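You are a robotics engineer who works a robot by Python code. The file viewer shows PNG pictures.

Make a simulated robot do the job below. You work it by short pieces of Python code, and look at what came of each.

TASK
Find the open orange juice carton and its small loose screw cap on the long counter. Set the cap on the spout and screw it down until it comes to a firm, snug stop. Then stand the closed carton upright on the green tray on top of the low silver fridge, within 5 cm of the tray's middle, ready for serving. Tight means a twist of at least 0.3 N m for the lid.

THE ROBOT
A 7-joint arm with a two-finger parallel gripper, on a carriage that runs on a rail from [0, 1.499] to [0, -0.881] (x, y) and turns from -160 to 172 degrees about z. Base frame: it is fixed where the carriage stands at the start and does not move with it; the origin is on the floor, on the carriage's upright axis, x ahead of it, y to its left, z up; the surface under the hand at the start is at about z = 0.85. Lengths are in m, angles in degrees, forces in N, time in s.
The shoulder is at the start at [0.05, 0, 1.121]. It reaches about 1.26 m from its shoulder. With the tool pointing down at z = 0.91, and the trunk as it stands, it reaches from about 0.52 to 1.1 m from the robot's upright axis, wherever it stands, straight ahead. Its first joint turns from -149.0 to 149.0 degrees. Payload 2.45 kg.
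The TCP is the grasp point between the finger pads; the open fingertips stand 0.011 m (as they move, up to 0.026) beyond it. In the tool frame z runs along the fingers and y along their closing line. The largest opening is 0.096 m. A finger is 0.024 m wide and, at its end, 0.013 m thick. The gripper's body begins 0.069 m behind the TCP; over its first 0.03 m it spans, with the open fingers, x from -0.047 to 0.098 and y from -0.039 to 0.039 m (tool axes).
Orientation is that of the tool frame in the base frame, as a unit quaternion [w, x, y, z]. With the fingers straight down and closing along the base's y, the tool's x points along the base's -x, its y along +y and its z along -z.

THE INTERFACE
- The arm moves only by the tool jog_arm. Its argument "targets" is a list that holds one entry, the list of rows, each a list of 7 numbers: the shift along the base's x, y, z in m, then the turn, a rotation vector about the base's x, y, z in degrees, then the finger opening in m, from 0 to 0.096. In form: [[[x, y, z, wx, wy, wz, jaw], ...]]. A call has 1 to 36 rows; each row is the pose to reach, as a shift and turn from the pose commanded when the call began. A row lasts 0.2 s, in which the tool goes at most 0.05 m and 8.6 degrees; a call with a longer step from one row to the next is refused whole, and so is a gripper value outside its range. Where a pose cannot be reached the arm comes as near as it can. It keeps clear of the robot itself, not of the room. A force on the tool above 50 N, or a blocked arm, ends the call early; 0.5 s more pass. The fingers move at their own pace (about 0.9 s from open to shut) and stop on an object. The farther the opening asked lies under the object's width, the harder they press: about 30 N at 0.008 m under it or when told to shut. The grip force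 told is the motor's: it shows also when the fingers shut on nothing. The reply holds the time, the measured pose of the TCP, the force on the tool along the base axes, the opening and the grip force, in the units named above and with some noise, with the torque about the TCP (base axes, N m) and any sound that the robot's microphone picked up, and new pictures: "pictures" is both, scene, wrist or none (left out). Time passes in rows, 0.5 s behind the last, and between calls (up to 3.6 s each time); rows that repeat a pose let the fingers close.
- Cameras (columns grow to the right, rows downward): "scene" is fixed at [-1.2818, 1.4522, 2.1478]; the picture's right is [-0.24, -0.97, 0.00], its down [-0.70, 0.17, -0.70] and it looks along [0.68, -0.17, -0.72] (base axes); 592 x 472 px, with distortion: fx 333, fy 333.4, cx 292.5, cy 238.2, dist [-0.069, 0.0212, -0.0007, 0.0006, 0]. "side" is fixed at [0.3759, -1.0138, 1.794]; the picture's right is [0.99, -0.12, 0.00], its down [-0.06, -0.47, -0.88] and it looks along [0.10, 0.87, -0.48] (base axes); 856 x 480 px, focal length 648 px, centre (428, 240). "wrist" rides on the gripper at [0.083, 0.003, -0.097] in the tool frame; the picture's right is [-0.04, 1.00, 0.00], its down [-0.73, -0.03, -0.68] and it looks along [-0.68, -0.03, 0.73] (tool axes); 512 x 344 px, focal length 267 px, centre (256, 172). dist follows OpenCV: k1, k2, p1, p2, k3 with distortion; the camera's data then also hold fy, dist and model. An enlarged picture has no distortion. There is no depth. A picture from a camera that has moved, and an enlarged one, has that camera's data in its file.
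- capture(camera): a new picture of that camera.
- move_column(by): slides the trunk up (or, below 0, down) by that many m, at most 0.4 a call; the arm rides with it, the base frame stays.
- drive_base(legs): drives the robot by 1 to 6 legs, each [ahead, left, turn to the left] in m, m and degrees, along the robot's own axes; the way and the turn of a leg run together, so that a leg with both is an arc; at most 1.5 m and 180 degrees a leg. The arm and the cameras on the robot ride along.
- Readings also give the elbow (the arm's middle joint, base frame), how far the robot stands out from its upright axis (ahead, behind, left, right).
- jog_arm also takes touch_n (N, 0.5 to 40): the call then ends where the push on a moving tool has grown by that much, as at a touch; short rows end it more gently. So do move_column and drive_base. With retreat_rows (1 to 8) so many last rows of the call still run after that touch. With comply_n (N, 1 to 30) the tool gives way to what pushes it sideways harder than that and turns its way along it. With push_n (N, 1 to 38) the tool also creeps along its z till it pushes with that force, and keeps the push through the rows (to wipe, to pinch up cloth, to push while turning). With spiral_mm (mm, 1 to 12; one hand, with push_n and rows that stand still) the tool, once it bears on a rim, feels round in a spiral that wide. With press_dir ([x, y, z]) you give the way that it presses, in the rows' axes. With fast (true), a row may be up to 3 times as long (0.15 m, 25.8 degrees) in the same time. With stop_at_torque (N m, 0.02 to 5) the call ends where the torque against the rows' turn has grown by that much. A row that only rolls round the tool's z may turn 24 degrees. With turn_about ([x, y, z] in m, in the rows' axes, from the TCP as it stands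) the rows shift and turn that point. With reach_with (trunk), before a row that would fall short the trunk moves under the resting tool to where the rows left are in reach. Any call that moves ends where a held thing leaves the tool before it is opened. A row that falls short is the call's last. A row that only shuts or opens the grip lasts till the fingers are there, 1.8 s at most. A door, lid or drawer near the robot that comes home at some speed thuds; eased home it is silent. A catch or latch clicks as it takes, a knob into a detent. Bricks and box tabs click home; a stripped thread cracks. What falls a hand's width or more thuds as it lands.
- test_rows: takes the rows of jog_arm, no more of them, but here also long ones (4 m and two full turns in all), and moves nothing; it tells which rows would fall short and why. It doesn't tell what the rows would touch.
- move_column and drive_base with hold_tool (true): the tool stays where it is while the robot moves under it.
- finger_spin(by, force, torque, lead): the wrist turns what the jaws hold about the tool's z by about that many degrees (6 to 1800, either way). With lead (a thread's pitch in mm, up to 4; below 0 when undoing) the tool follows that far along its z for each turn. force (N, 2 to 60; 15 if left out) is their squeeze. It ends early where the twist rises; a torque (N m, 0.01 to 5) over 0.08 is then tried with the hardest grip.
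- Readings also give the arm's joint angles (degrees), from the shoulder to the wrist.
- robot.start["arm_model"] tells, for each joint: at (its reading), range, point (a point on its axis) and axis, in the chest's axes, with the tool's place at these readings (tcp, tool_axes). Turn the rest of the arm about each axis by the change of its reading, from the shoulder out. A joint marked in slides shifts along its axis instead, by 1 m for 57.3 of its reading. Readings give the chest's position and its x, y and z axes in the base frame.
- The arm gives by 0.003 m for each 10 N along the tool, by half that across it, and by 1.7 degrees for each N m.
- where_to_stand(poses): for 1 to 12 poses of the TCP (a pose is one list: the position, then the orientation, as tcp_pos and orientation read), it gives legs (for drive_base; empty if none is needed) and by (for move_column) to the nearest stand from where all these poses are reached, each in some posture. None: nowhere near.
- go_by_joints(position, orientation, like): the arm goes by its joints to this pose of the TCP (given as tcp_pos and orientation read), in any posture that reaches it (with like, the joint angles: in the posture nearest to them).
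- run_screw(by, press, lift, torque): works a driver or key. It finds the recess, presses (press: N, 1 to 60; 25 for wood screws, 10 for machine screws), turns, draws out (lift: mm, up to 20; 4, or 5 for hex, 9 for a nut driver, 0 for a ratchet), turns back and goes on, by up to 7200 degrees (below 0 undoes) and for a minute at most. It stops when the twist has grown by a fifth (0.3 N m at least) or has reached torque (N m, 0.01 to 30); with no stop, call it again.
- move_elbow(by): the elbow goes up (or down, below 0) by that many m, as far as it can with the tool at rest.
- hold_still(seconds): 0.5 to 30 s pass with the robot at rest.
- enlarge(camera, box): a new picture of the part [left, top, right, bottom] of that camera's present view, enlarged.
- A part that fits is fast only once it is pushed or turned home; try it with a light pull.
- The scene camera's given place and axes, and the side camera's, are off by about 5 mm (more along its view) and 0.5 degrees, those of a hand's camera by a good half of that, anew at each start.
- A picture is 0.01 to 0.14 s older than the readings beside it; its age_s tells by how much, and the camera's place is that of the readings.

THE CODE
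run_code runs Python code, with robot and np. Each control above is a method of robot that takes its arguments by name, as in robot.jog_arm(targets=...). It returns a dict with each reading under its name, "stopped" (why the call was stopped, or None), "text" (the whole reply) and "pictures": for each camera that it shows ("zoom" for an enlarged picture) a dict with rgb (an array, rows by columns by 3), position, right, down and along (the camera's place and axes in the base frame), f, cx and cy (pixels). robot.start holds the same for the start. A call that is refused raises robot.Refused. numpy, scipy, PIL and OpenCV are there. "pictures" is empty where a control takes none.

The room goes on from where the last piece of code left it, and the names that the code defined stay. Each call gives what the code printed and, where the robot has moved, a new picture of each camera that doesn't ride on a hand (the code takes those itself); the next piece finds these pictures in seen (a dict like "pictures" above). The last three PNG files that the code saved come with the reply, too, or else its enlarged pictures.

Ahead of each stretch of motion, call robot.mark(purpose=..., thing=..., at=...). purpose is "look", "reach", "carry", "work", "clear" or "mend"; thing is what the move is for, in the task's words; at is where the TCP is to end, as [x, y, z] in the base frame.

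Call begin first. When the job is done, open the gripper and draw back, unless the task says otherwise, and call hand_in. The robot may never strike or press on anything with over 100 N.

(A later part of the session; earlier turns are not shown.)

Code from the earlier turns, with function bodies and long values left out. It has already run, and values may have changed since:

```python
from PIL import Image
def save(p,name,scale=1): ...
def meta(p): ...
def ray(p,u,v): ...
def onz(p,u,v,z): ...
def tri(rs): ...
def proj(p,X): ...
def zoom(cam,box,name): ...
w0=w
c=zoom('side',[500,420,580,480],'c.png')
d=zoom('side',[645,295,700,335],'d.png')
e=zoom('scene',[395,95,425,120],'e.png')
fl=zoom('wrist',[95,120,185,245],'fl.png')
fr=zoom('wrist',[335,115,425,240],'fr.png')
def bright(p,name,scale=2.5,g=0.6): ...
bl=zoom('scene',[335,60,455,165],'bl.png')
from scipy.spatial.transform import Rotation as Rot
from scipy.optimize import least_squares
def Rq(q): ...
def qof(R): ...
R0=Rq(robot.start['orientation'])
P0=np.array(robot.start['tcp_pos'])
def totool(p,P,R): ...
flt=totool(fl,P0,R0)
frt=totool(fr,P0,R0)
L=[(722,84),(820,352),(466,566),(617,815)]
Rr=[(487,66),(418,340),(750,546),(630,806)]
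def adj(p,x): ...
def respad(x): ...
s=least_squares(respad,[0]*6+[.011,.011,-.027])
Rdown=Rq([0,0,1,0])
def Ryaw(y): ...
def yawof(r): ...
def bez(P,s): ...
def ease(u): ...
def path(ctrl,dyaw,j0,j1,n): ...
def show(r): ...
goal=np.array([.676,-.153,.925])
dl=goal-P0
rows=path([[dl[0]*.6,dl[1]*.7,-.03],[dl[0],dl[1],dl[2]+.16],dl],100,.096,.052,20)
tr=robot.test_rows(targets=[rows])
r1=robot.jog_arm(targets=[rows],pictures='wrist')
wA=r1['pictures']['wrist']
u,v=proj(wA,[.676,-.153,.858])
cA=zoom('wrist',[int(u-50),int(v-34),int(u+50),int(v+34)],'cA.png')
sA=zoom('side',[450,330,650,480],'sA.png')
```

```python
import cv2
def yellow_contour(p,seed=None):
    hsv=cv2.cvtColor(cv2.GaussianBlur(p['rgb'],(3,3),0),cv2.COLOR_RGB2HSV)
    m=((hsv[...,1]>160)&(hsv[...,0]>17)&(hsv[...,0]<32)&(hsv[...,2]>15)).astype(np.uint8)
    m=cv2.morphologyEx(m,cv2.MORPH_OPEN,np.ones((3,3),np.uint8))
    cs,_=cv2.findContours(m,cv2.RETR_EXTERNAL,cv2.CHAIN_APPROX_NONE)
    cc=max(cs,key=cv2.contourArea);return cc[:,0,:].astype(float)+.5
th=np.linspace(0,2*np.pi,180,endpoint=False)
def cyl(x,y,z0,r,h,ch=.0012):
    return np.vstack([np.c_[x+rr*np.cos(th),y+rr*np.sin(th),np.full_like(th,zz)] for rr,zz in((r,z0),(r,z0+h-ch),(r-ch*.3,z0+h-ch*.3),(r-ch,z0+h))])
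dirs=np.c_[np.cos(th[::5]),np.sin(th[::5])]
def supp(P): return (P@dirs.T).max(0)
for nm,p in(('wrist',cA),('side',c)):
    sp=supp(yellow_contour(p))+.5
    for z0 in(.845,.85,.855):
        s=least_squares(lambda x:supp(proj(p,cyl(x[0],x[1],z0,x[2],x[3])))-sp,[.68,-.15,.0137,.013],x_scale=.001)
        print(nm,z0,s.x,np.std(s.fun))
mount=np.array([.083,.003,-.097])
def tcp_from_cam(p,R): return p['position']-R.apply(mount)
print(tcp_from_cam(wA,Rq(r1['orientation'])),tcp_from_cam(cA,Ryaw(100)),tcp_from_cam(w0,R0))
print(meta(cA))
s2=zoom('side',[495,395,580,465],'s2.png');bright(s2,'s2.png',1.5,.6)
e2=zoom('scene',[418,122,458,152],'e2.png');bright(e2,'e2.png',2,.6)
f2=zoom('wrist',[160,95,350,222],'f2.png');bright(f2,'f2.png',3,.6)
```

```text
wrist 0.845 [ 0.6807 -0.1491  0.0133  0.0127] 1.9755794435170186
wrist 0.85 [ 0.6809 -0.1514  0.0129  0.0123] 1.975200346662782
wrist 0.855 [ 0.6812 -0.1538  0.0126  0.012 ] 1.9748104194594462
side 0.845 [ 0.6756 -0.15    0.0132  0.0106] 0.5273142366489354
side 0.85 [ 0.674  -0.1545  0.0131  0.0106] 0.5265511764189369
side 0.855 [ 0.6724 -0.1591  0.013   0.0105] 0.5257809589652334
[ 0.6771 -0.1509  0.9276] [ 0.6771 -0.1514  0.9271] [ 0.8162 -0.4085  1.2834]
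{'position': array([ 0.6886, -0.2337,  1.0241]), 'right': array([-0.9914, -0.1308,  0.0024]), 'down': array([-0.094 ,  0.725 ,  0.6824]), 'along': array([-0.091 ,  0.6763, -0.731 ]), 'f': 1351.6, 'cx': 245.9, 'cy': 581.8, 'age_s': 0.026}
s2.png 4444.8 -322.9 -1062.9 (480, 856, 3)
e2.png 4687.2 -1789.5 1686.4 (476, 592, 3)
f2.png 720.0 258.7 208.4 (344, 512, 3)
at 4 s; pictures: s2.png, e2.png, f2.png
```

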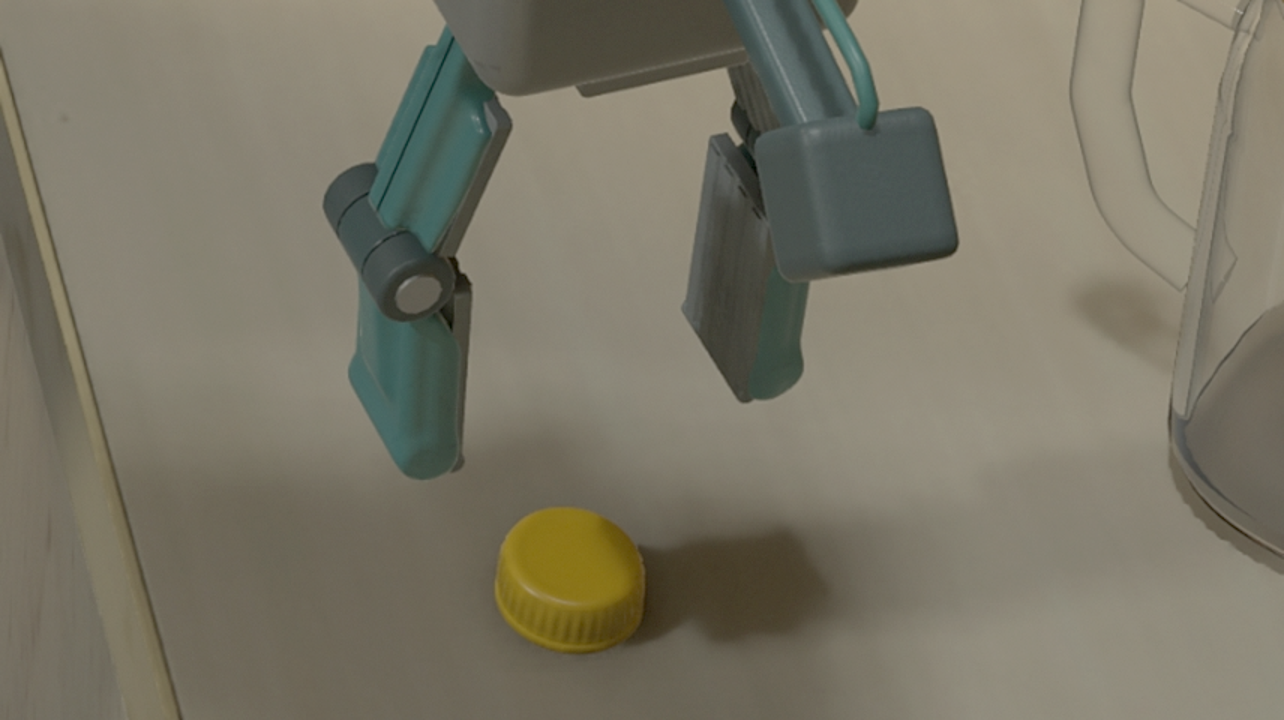

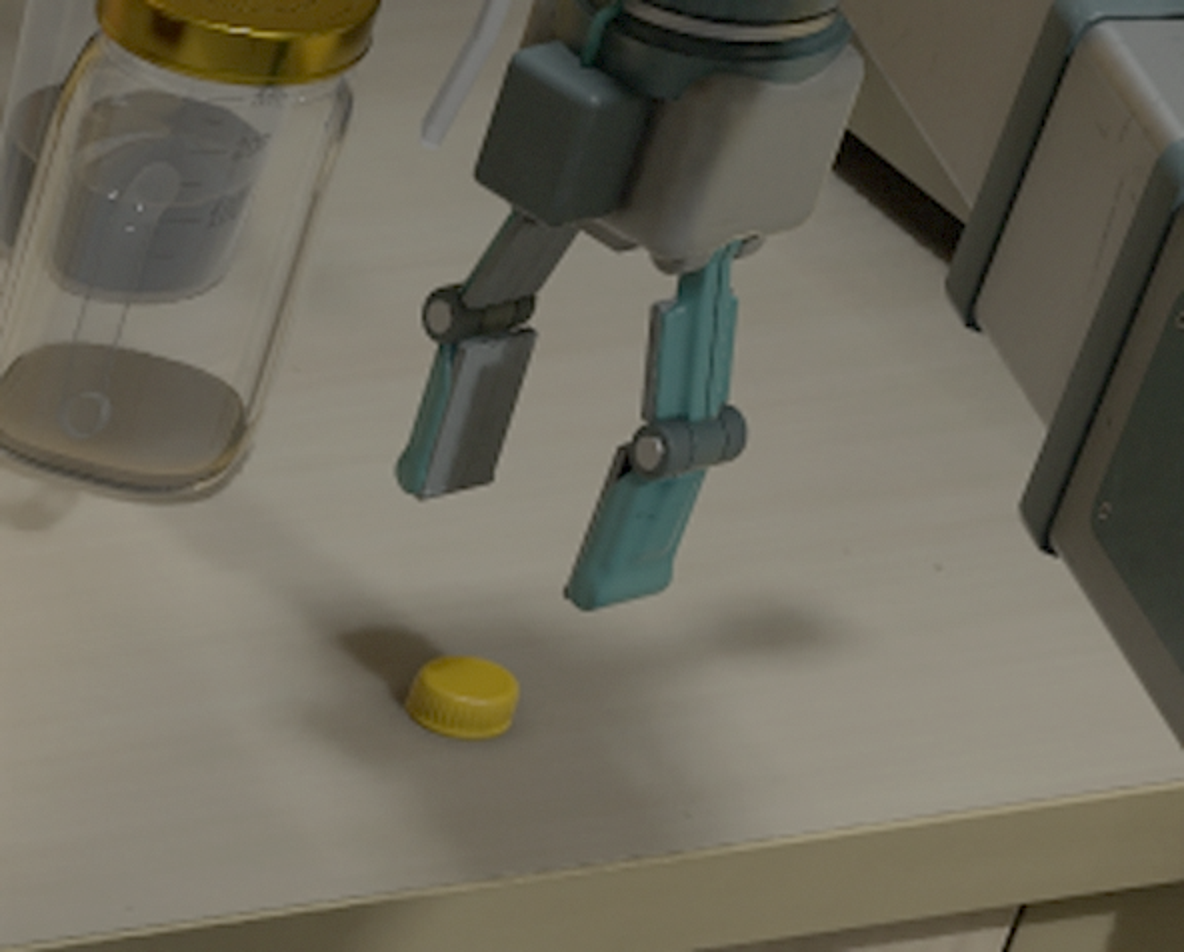

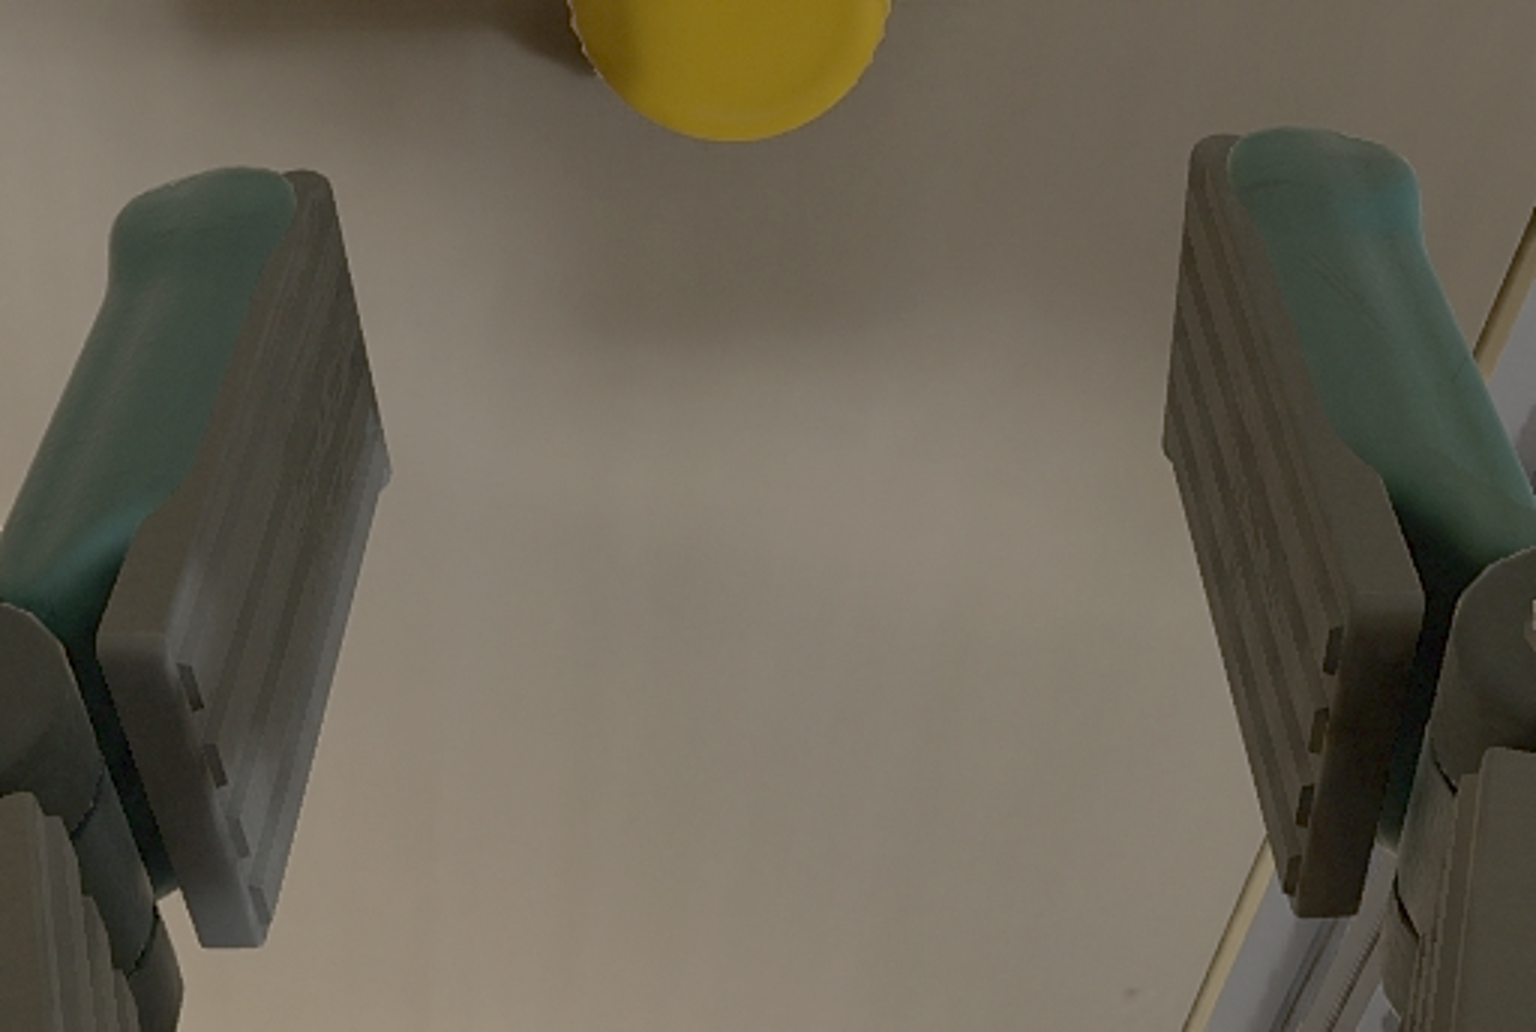

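```python
P1=np.array([.6763,-.1524,.9260]);R1=Rq(r1['orientation']);g=.0536/2;zt=.0228;hw=.012
def W(x,y,z): return P1+R1.apply([x,y,z])
def shiftcam(p,obs,sc_):
    f=lambda x:np.r_[np.concatenate([proj(adj(p,np.r_[0,0,0,x]),X)-np.array(uv)/sc_ for uv,X in obs]),x*20]
    s=least_squares(f,[0,0,0.],x_scale=.001);print(np.degrees(s.x),s.fun);return np.r_[0,0,0,s.x]
xs=shiftcam(s2,[((682,309),W(-hw,-g,zt)),((743,403),W(hw,-g,zt)),((463,467),W(hw,g,zt))],1.5)
xe=shiftcam(e2,[((423,498),W(-hw,-g,zt)),((493,483),W(hw,-g,zt)),((565,595),W(-hw,g,zt))],2)
s2a=adj(s2,xs);e2a=adj(e2,xe)
def ycont(p,box):
    q=dict(p);im=np.zeros_like(p['rgb']);l,t_,r_,b_=box;im[t_:b_,l:r_]=p['rgb'][t_:b_,l:r_];q['rgb']=im;return yellow_contour(q)
sp_s=supp(ycont(s2,(320,325,440,445)))+.5;sp_e=supp(ycont(e2,(195,320,270,380)))+.5
s=least_squares(lambda x:np.r_[supp(proj(s2a,cyl(*x)))-sp_s,supp(proj(e2a,cyl(*x)))-sp_e],[.68,-.15,.85,.0137,.013],x_scale=.001);print(s.x,np.std(s.fun))
f2t=totool(f2,P1,R1);print(meta(f2t))
L2=[(328,173),(393,480),(166,640),(264,948)];R2=[(1191,138),(1161,450),(1350,603),(1296,918)]
for pts,y in((L2,-g-.0003),(R2,g+.0003)):
    for u,v in pts:
        o,dd=ray(f2t,u/3,v/3);print(o+dd*(y-o[1])/dd[1])
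```

```text
[ 0.0556 -0.1588 -0.1229] [-0.0404  0.6574 -2.2433  0.0924  2.3076 -0.7194  0.0194 -0.0554 -0.0429]
[ 0.0048 -0.4837 -0.0604] [ 0.5023  1.2759  1.0772  0.0087 -1.5692 -1.2881  0.0017 -0.1688 -0.0211]
[ 0.6806 -0.1522  0.8501  0.0149  0.0075] 1.935877409249339
{'position': array([ 0.0816,  0.002 , -0.0986]), 'right': array([-0.0402,  0.9992,  0.0002]), 'down': array([-0.7344, -0.0294, -0.6782]), 'along': array([-0.6776, -0.0273,  0.7349]), 'f': 720.0, 'cx': 258.7, 'cy': 208.4, 'age_s': 0.026}
[ 0.016  -0.0271  0.013 ]
[-0.0075 -0.0271  0.0134]
[ 0.0186 -0.0271 -0.03  ]
[-0.0025 -0.0271 -0.03  ]
[0.0054 0.0271 0.0317]
[-0.021   0.0271  0.0311]
[ 0.0099  0.0271 -0.0204]
[-0.0129  0.0271 -0.0213]
at 4 s; pictures: none, as the robot has not moved
```

```python
def ycont(p,box,thr=190):
    hsv=cv2.cvtColor(cv2.GaussianBlur(p['rgb'],(3,3),0),cv2.COLOR_RGB2HSV)
    m=np.zeros(hsv.shape[:2],np.uint8);l,t_,r_,b_=box
    m[t_:b_,l:r_]=((hsv[...,1]>thr)&(hsv[...,0]>17)&(hsv[...,0]<32))[t_:b_,l:r_]
    m=cv2.morphologyEx(m,cv2.MORPH_OPEN,np.ones((3,3),np.uint8))
    cs,_=cv2.findContours(m,cv2.RETR_EXTERNAL,cv2.CHAIN_APPROX_NONE)
    return max(cs,key=cv2.contourArea)[:,0,:].astype(float)+.5
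def overlay(p,box,k,sets,g_=.6):
    l,t_,r_,b_=box
    im=cv2.resize((255*(p['rgb'][t_:b_,l:r_]/255.)**g_).astype(np.uint8),None,fx=k,fy=k,interpolation=cv2.INTER_CUBIC)
    for pts,col in sets:
        for u,v in pts: cv2.circle(im,(int(round((u-l)*k-.5)),int(round((v-t_)*k-.5))),1,col,-1)
    return im
cs_=ycont(s2,(320,325,440,445),175);ce_=ycont(e2,(195,320,270,380),175)
sp_s=supp(cs_)+.5;sp_e=supp(ce_)+.5
s=least_squares(lambda x:np.r_[supp(proj(s2a,cyl(*x)))-sp_s,supp(proj(e2a,cyl(*x)))-sp_e],[.68,-.15,.85,.0137,.013],x_scale=.001,loss='soft_l1');print(s.x,np.std(s.fun));capfit=s.x
i1=overlay(s2,(320,325,440,445),6,[(cs_,(255,0,0)),(proj(s2a,cyl(*s.x))[::4],(0,255,255))])
i2=overlay(e2,(195,312,267,384),10,[(ce_,(255,0,0)),(proj(e2a,cyl(*s.x))[::4],(0,255,255))])
Image.fromarray(np.hstack([i1,i2])).save('o.png')
def respad2(x):
    hw,z1_,z2_,dz=x[6:10];r=[]
    for p,pts,y,k,o in((flt,L,-.0483,2.5,0),(frt,Rr,.0483,2.5,0),(f2t,L2,-.027,3,dz),(f2t,R2,.027,3,dz)):
        p=dict(p);p['position']=mount
        for kk in('right','down','along'):p[kk]=(flt[kk]+f2t[kk])/2
        for (u,v),X in zip(pts,[(hw,y,z1_+o),(-hw,y,z1_+o),(x[10],y,z2_+o),(-x[10],y,z2_+o)]):
            r+=list((proj(adj(p,x),X)-np.array([u,v])/k)/1.5)
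    return r+list(x[:3]/.003)+list(x[3:6]/np.radians(.3))
s=least_squares(respad2,[0]*6+[.011,.011,-.027,.012,.011]);print(s.x,np.degrees(s.x[3:6]),s.fun);xw=s.x[:6]
```

```text
[ 0.6801 -0.152   0.8496  0.0141  0.009 ] 1.7915587009494558
[-0.0044  0.0008 -0.     -0.0023  0.0218  0.0016  0.012   0.0092 -0.0341
  0.0132  0.0111] [-0.1304  1.2516  0.0899] [-2.2799 -0.7782 -3.1031 -1.6629  0.5554 -0.3353 -0.1215  1.2031  2.3371
 -1.1257  2.6988 -0.6132 -0.9143 -1.418  -0.2484  1.078  -0.5862 -0.496
 -1.1779 -0.8425  4.7717  1.6642  3.3157  0.6412  1.3858 -0.2741  1.3851
 -0.2505 -4.0356  1.5035 -3.7906  0.853  -1.4535  0.256  -0.     -0.4348
  4.1721  0.2995]
at 4 s; pictures: o.png
```

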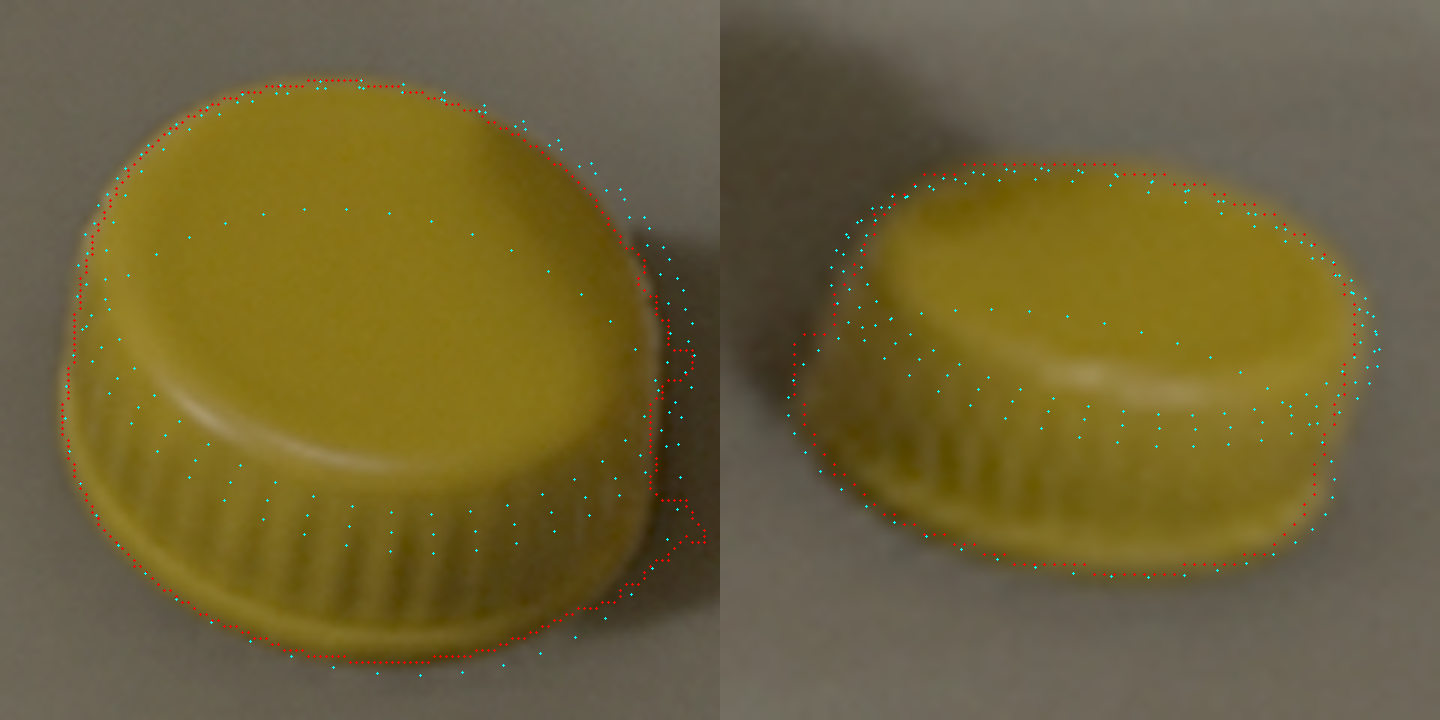

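```python
ca=adj(c,xs);sp_c=supp(ycont(c,(280,180,425,320),165))+.8
sp_e=supp(ycont(e2,(203,320,270,380),175))+.8
s=least_squares(lambda x:np.r_[supp(proj(ca,cyl(*x,ch=.002)))-sp_c,supp(proj(e2a,cyl(*x,ch=.002)))-sp_e],[.68,-.15,.85,.0137,.013],x_scale=.001,loss='soft_l1');print(s.x,np.std(s.fun));capfit=s.x
def wcam(p,P,R,m=np.array([.0822,.0036,-.0982])):
    q=dict(p);q['position']=P+R.apply(m);return q
cAa=wcam(cA,P1,R1)
pts=np.array([(430,114),(360,124),(300,160),(255,220),(233,290),(228,350),(238,415),(270,478),(320,525),(380,552),(435,559),(500,548),(560,517),(610,460),(634,395),(638,340),(630,270),(600,200),(550,152),(490,122)])/2
for z0 in(.847,.85):
    s=least_squares(lambda x:supp(proj(cAa,cyl(x[0],x[1],z0,x[2],x[3],ch=.002)))-supp(pts)-.4,[.68,-.15,.0137,.013],x_scale=.001);print(z0,s.x,np.std(s.fun))
```

```text
[ 0.6794 -0.1518  0.849   0.0132  0.0112] 0.8206042487001987
0.847 [ 0.6796 -0.1505  0.0136  0.0115] 0.7512681074452893
0.85 [ 0.6797 -0.152   0.0134  0.0114] 0.7495151582432733
at 4 s; pictures: none, as the robot has not moved
```

```python
robot.mark(purpose='reach',thing='small loose screw cap',at=[.6796,-.1519,.8775])
dl=np.array([.0033,.0005,-.0485])
rows=path([[dl[0],dl[1],-.02],dl],0,.052,.040,6)
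rows+=[list(map(float,dl))+[0,0,0,.017]]*2
r2=robot.jog_arm(targets=[rows],pictures='wrist');show(r2)
wB=r2['pictures']['wrist'];print(meta(wB))
cB=zoom('wrist',[190,95,320,182],'cB.png');bright(cB,'cB.png',2,.7)
s3=zoom('side',[495,415,575,475],'s3.png');bright(s3,'s3.png',1.5,.6)
e3=zoom('scene',[418,128,458,158],'e3.png');bright(e3,'e3.png',2,.6)
```

```text
max step 0.012183836318177212 0.0
time: 7.0
tcp_pos: [0.678, -0.1512, 0.8781]
orientation: [0.003, 0.764, -0.645, -0.002]
force: [0.3, -0.1, 1.1]
mean force: [0.17, 0.34, -0.37]
torque: [0.02, 0.02, 0.01]
finger_gap: 0.0271
finger_force: 29.1
joint angles: [13.5, 87.7, 3.7, 7.0, -0.2, -87.9, -113.3]
elbow: [0.5811, -0.1251, 1.0962]
joints allow a turn about the tool's z of: [280.0, -50.0]
trunk travel left (down, up): [-0.626, 0.084]
robot x, y, heading: [-0.0002, 0.0003, 0.1]
stands out: [0.724, 0.218, 1.709, 1.091]
chest position: [0.0001, 0.0004, 1.1211]
chest axes: [[1.0, 0.0, 0.0], [0.0, 1.0, 0.0], [0.0, 0.0, 1.0]]
yaw/tilt [99.6556  0.3969 -0.1149]
{'position': array([ 0.6891, -0.2319,  0.975 ]), 'right': array([-0.9914, -0.1303,  0.0053]), 'down': array([-0.0922,  0.7296,  0.6776]), 'along': array([-0.0922,  0.6713, -0.7354]), 'f': 267.2, 'cx': 256.0, 'cy': 172.0, 'age_s': 0.029}
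cB.png 1052.3 259.9 303.9 (344, 512, 3)
s3.png 5185.6 -428.0 -1400.0 (480, 856, 3)
e3.png 4687.2 -1788.2 1600.1 (476, 592, 3)
at 7 s; pictures: scene, side, cB.png, s3.png, e3.png
```

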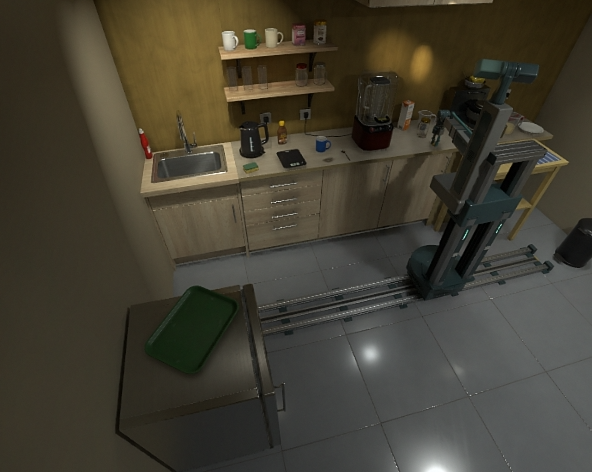

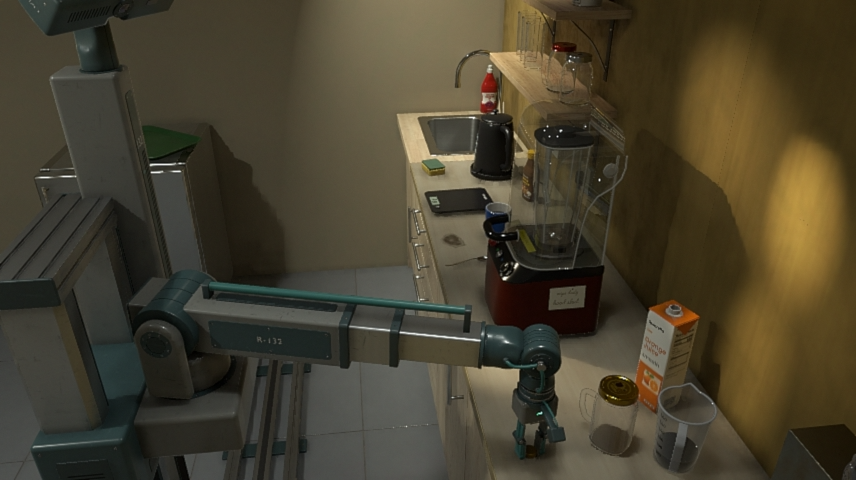

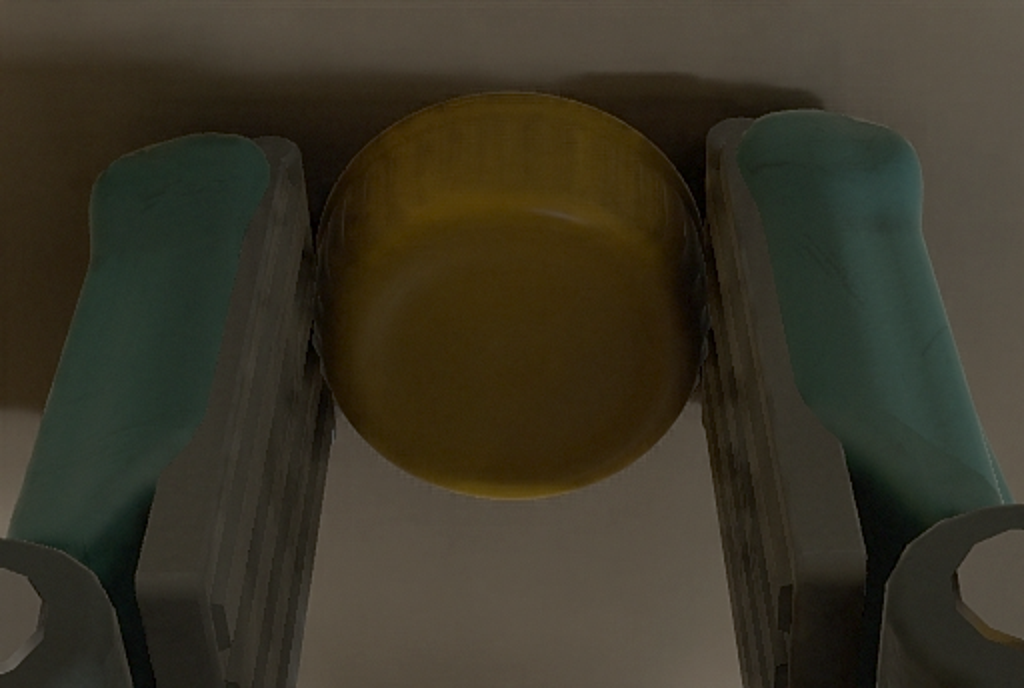

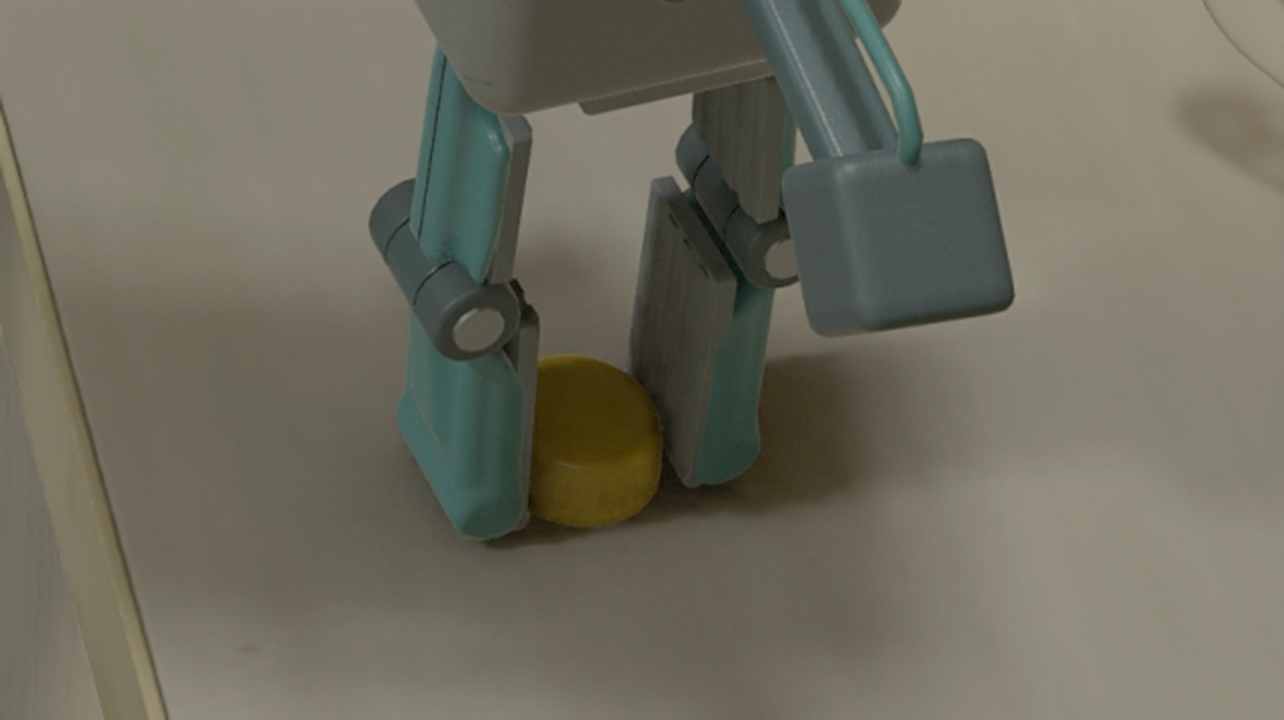

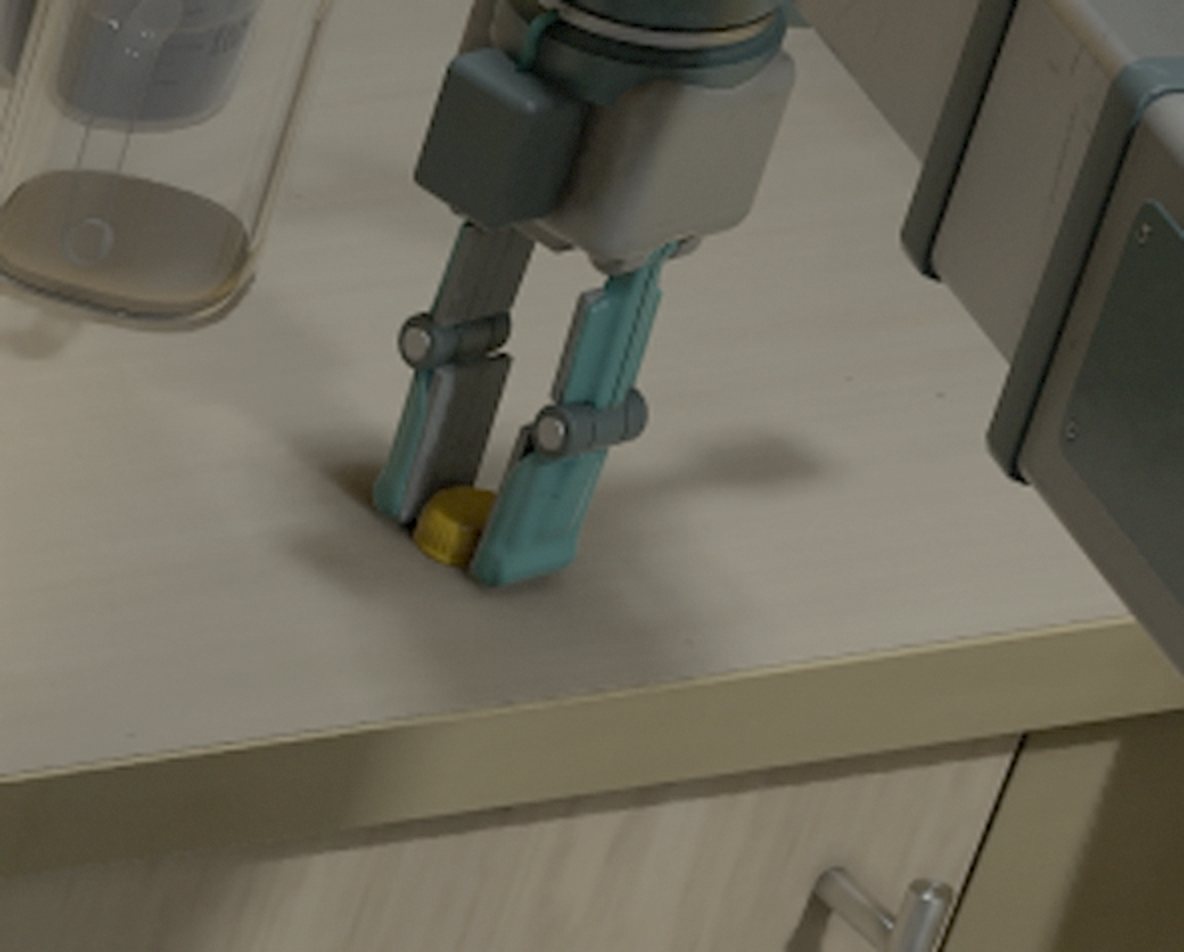

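```python
da=adj(d,xs);ea=adj(e,xe)
for n,pd,pe in [('A',(149,165),(281,198)),('B',(452,375),(368,165)),('D',(440,60),(184,155)),('S',(461,153),(281,136)),('F',(450,203),(276,155))]:
    print(n,tri([ray(da,*pd),ray(ea,*pe)]))
P2=np.array([.6790,-.1514,.8777]);R2_=Rq(r2['orientation'])
ptsB=np.array([(510,92),(440,101),(380,133),(338,182),(317,240),(315,330),(330,395),(375,455),(440,491),(515,500),(590,483),(655,438),(698,370),(709,300),(704,215),(680,168),(635,124),(575,98)])/2
cBt=totool(wcam(cB,P2,R2_),P2,R2_)
def cylT(x,y,z0,r,h):
    X=cyl(x,y,0,r,h,ch=.002);X[:,2]=z0-X[:,2];return X
s=least_squares(lambda x:supp(proj(cBt,cylT(x[0],x[1],x[2],.0134,x[3])))-supp(ptsB)-.4,[0,0,.028,.0114],x_scale=.001);print('cap in tool',s.x,np.std(s.fun))
print('blender', [tri([ray(adj(seen['side'],xs),*p1),ray(adj(bl,xe),p2[0]/2,p2[1]/2)]) for p1,p2 in [((507,269),(532,620)),((517,236),(507,518))]])
```

```text
A (array([ 0.9359, -0.0197,  1.0708]), [np.float64(0.0002342416000763958), np.float64(0.00023424160007599803)])
B (array([ 0.959 , -0.0809,  1.0714]), [np.float64(0.000667629806901751), np.float64(0.0006676298069018585)])
D (array([0.9965, 0.0034, 1.0708]), [np.float64(0.00024416554125047805), np.float64(0.00024416554125028414)])
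S (array([ 0.9782, -0.0388,  1.083 ]), [np.float64(0.0004928162734950651), np.float64(0.0004928162734948744)])
F (array([ 0.9782, -0.0387,  1.0732]), [np.float64(0.0005015314185177497), np.float64(0.0005015314185171976)])
cap in tool [-0.0004 -0.0003  0.0276  0.0114] 1.7654009141767213
blender [(array([0.7148, 0.2428, 1.0205]), [np.float64(0.00031898173754988144), np.float64(0.00031898173755002667)]), (array([0.7411, 0.2678, 1.0951]), [np.float64(0.003308599633876459), np.float64(0.0033085996338760334)])]
at 7 s; pictures: none, as the robot has not moved
```

```python
goal=np.array([.9785,-.039,1.139]);dl=goal-P2
rows=path([[0,0,.2],[.06,.04,.31],[dl[0]-.01,dl[1],dl[2]+.05],dl],10,.017,.017,19)
print(np.array(rows)[:,:3]+P2)
robot.mark(purpose='carry',thing='screw cap to the spout of the orange juice carton',at=[.9785,-.039,1.107])
r3=robot.jog_arm(targets=[rows],pictures='wrist');show(r3)
wC=r3['pictures']['wrist'];print(meta(wC))
cC=zoom('wrist',[160,50,350,178],'cC.png');bright(cC,'cC.png',3,.7)
s4=zoom('side',[640,270,720,330],'s4.png');bright(s4,'s4.png',1.5,.6)
e4=zoom('scene',[395,88,427,113],'e4.png');bright(e4,'e4.png',2,.6)
```

```text
max step 0.04166810730402787 0.7887447149730269
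[[ 0.679  -0.1514  0.8841]
 [ 0.6794 -0.1512  0.9019]
 [ 0.6807 -0.1503  0.9288]
 [ 0.6843 -0.1483  0.962 ]
 [ 0.6913 -0.1446  0.9986]
 [ 0.7033 -0.1387  1.0358]
 [ 0.7212 -0.1305  1.071 ]
 [ 0.7455 -0.1201  1.1022]
 [ 0.7757 -0.1078  1.1277]
 [ 0.8103 -0.0946  1.1468]
 [ 0.8469 -0.0812  1.1592]
 [ 0.8826 -0.0687  1.1654]
 [ 0.9145 -0.058   1.1663]
 [ 0.9404 -0.0497  1.1631]
 [ 0.959  -0.0441  1.1575]
 [ 0.9704 -0.0408  1.1509]
 [ 0.9761 -0.0394  1.1449]
 [ 0.9781 -0.039   1.1406]
 [ 0.9785 -0.039   1.139 ]]
time: 11.3
tcp_pos: [0.9793, -0.0394, 1.1389]
orientation: [0.0, 0.819, -0.574, 0.003]
force: [0.2, 0.2, 0.4]
torque: [0.01, 0.02, -0.01]
finger_gap: 0.0271
finger_force: 29.3
joint angles: [2.4, 104.2, 12.9, 15.7, -0.2, -103.9, -112.5]
elbow: [0.8823, -0.0339, 1.3314]
joints allow a turn about the tool's z of: [280.0, -60.0]
trunk travel left (down, up): [-0.626, 0.084]
robot x, y, heading: [-0.0002, 0.0003, 0.1]
stands out: [1.023, 0.218, 1.709, 1.091]
chest position: [0.0001, 0.0004, 1.1211]
chest axes: [[1.0, 0.0, 0.0], [0.0, 1.0, 0.0], [0.0, 0.0, 1.0]]
yaw/tilt [109.9498  -0.2815  -0.1973]
{'position': array([ 1.0039, -0.118 ,  1.2366]), 'right': array([-0.9525, -0.3046, -0.0036]), 'down': array([-0.227 ,  0.7018,  0.6752]), 'along': array([-0.2031,  0.644 , -0.7376]), 'f': 267.2, 'cx': 256.0, 'cy': 172.0, 'age_s': 0.017}
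cC.png 718.0 258.7 327.9 (344, 512, 3)
s4.png 5185.6 -1588.0 -240.0 (480, 856, 3)
e4.png 4962.3 -1503.3 2325.4 (476, 592, 3)
at 11 s; pictures: scene, side, cC.png, s4.png, e4.png
```

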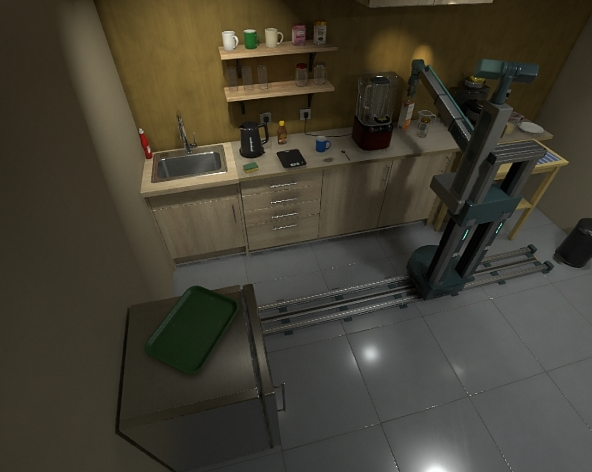

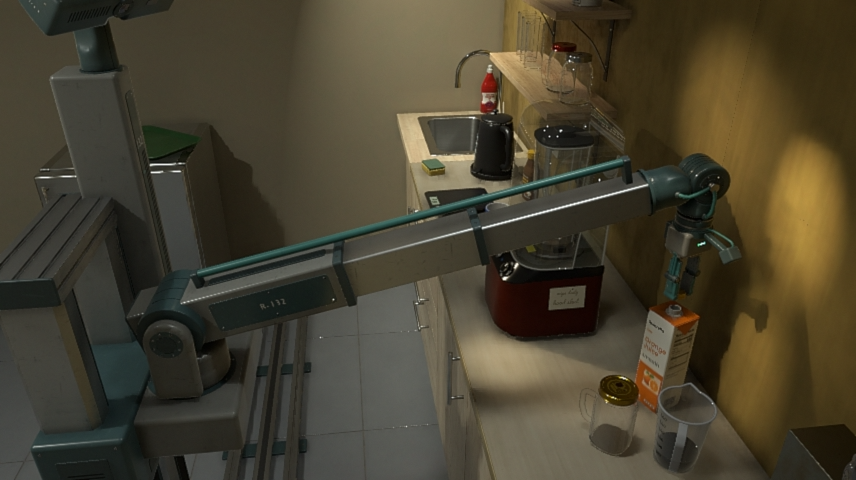

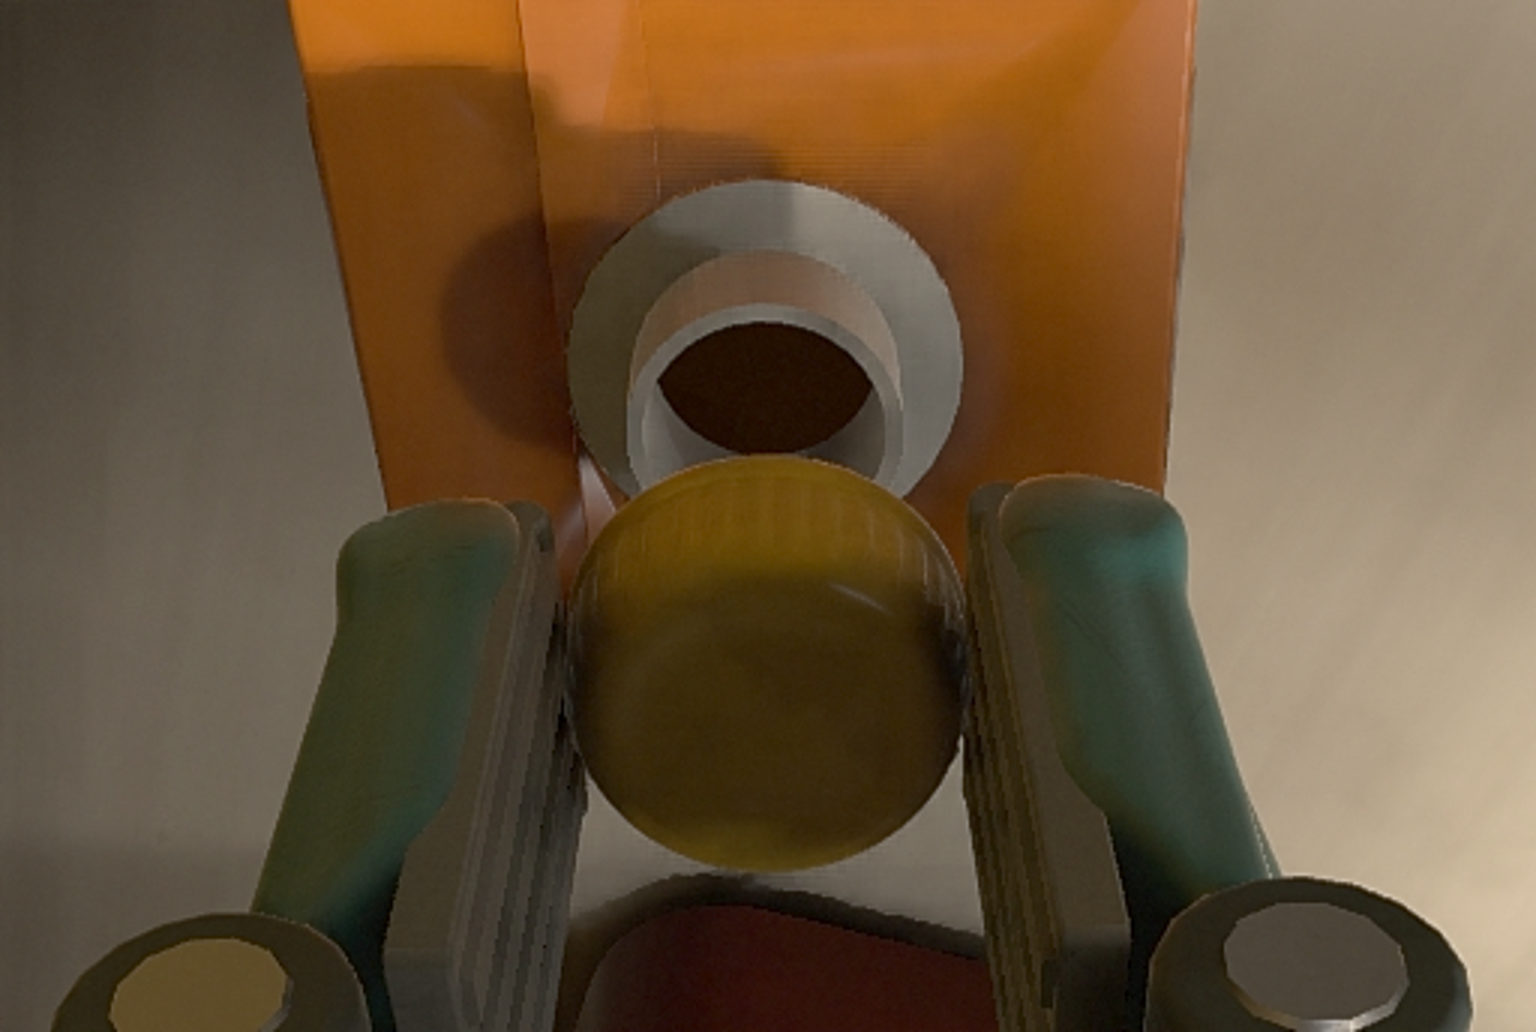

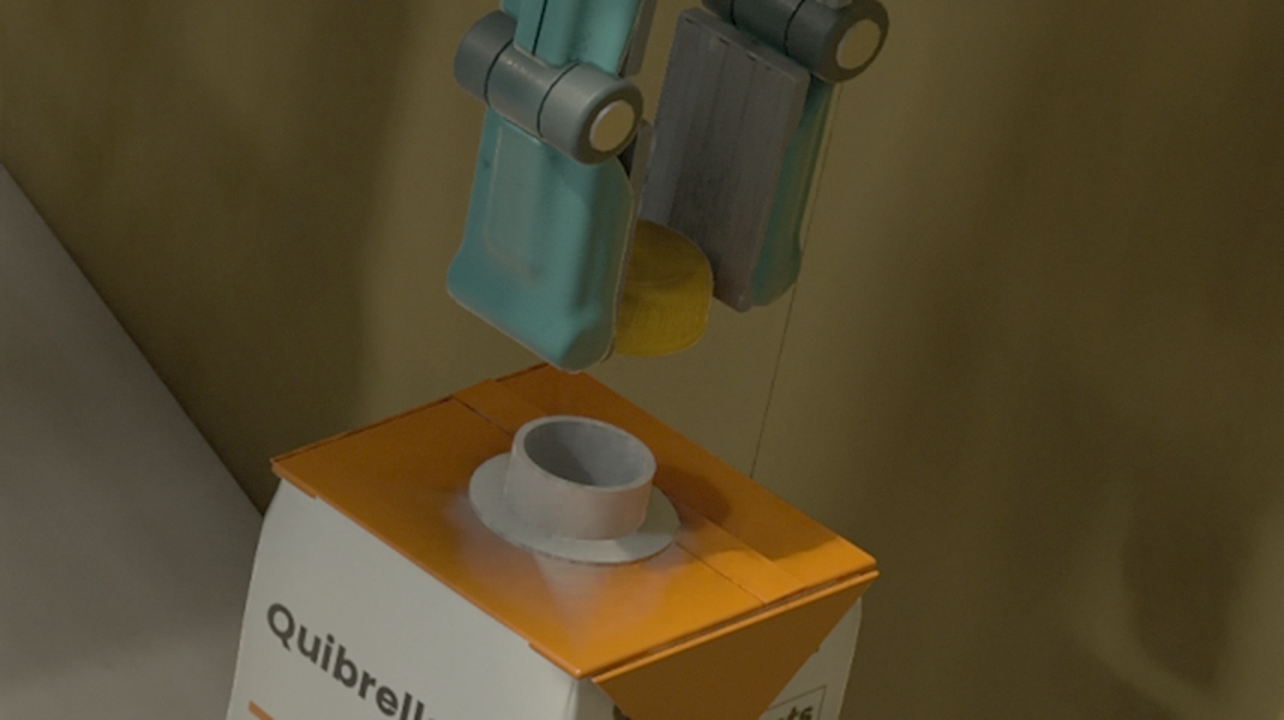

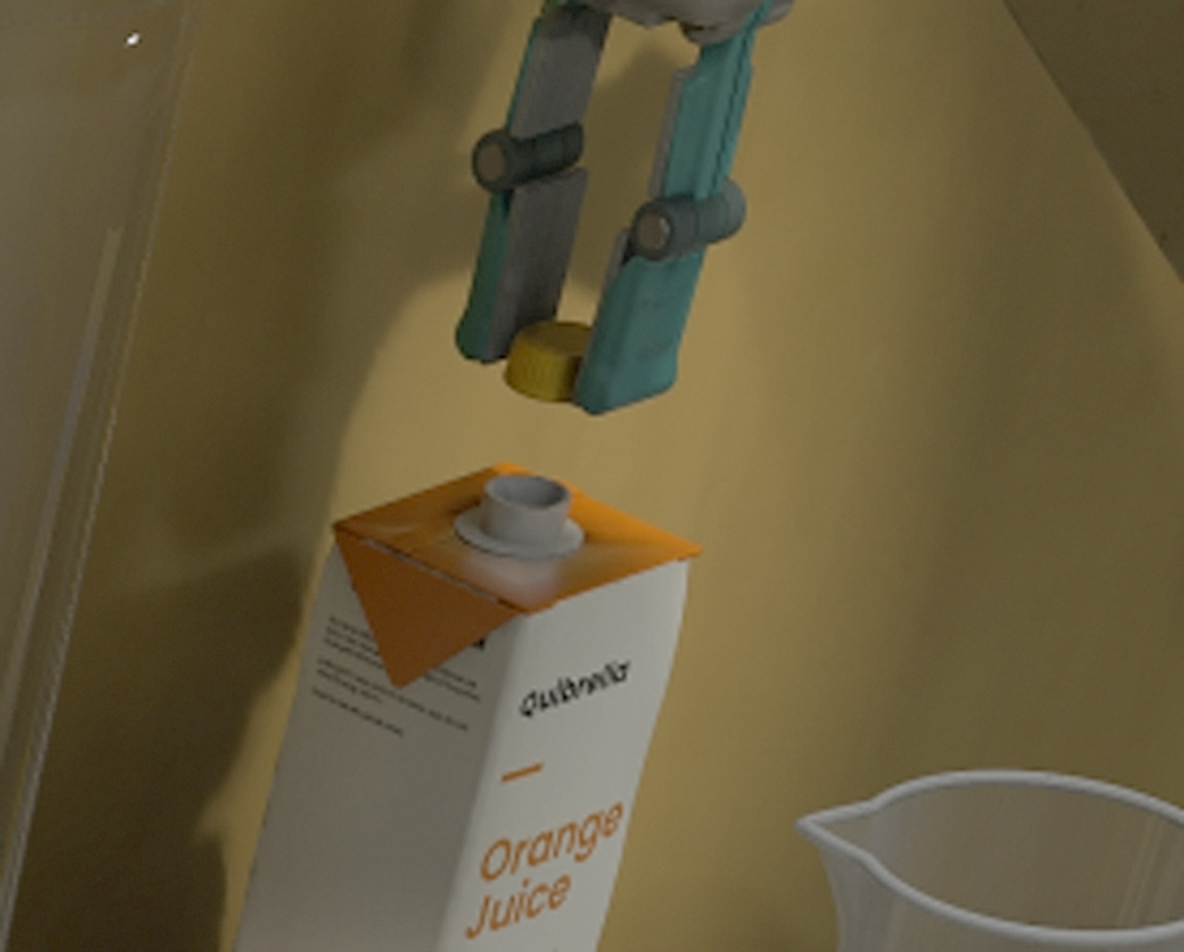

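```python
P3=np.array([.9786,-.0394,1.139]);R3=Rq(r3['orientation'])
D360=np.c_[np.cos(th),np.sin(th)]
def hulld(model2d,pts): 
    return ((np.array(pts)@D360.T)-(model2d@D360.T).max(0)).max(1)
def circ(x,y,z,r): return np.c_[x+r*np.cos(th),y+r*np.sin(th),np.full_like(th,z)]
cCa=wcam(cC,P3,R3);s4a=adj(s4,xs);e4a=adj(e4,xe)
capW=np.array([(765,453),(690,464),(630,497),(588,548),(567,620),(566,690),(583,762),(630,825),(690,862),(770,873),(845,856),(910,810),(955,740),(967,670),(962,580),(935,528),(890,485),(830,460)])/3
capS=np.array([(645,219),(680,230),(705,255),(714,285),(709,325),(695,345),(670,355),(645,358),(620,355)])/1.5
capE=np.array([(570,321),(540,323),(517,334),(509,355),(505,377),(520,394),(545,401),(570,402)])/2
rimW=np.array([(763,303),(700,319),(655,353),(631,400),(628,440),(638,485),(897,470),(904,425),(893,375),(860,332),(815,309)])/3
flW=np.array([(765,179),(690,194),(625,236),(583,295),(568,365),(580,435),(610,482),(925,475),(955,410),(962,345),(945,280),(900,222),(835,187)])/3
rimS=np.array([(513,440),(525,423),(565,415),(615,423),(647,445),(656,465)])/1.5
flS=np.array([(469,490),(480,463),(485,522),(530,551),(595,563),(650,556),(679,525),(670,500)])/1.5
rimE=np.array([(483,490),(495,479),(525,475),(555,481),(571,497)])/2
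flE=np.array([(454,525),(470,546),(520,558),(565,552),(584,536)])/2
sC=least_squares(lambda x:np.r_[hulld(proj(s4a,cyl(*x,.0134,.0114,ch=.002)),capS),hulld(proj(e4a,cyl(*x,.0134,.0114,ch=.002)),capE)],[.978,-.039,1.11],x_scale=.001,diff_step=1e-5);print('cap fixed cams',sC.x,sC.fun.std())
sS=least_squares(lambda x:np.r_[hulld(proj(s4a,circ(*x[:4])),rimS),hulld(proj(e4a,circ(*x[:4])),rimE),hulld(proj(s4a,circ(*x[:2],*x[4:])),flS),hulld(proj(e4a,circ(*x[:2],*x[4:])),flE)],[.978,-.039,1.083,.0115,1.073,.017],x_scale=.001);print('spout fixed cams',sS.x,sS.fun.std())
sCw=least_squares(lambda x:hulld(proj(cCa,cyl(*x,.0134,.0114,ch=.002)),capW),[.978,-.039,1.11],x_scale=.001);print('cap wrist',sCw.x,sCw.fun.std())
dz=sC.x[2]-sS.x[2]
sSw=least_squares(lambda x:hulld(proj(cCa,circ(x[0],x[1],sCw.x[2]-dz,x[2])),rimW),[.978,-.039,.0115],x_scale=.001);print('spout wrist',sSw.x,sSw.fun.std())
sFw=least_squares(lambda x:hulld(proj(cCa,circ(x[0],x[1],sCw.x[2]-sC.x[2]+sS.x[4],x[2])),flW),[.978,-.039,.017],x_scale=.001);print('flange wrist',sFw.x,sFw.fun.std())
print('offset fixed',sS.x[:3]-sC.x,'wrist',sSw.x[:2]-sCw.x[:2])
```

```text
cap fixed cams [ 0.9773 -0.0396  1.1104] 1.0906976343548482
spout fixed cams [ 0.9779 -0.0387  1.0827  0.0109  1.0723  0.0163] 0.7001978207068664
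cap wrist [ 0.9788 -0.039   1.1113] 1.177962063296698
spout wrist [ 0.9789 -0.0386  0.011 ] 0.5311350787742585
flange wrist [ 0.979  -0.0384  0.0163] 0.8084967624794325
offset fixed [ 0.0006  0.0009 -0.0277] wrist [0.0001 0.0004]
at 11 s; pictures: none, as the robot has not moved
```

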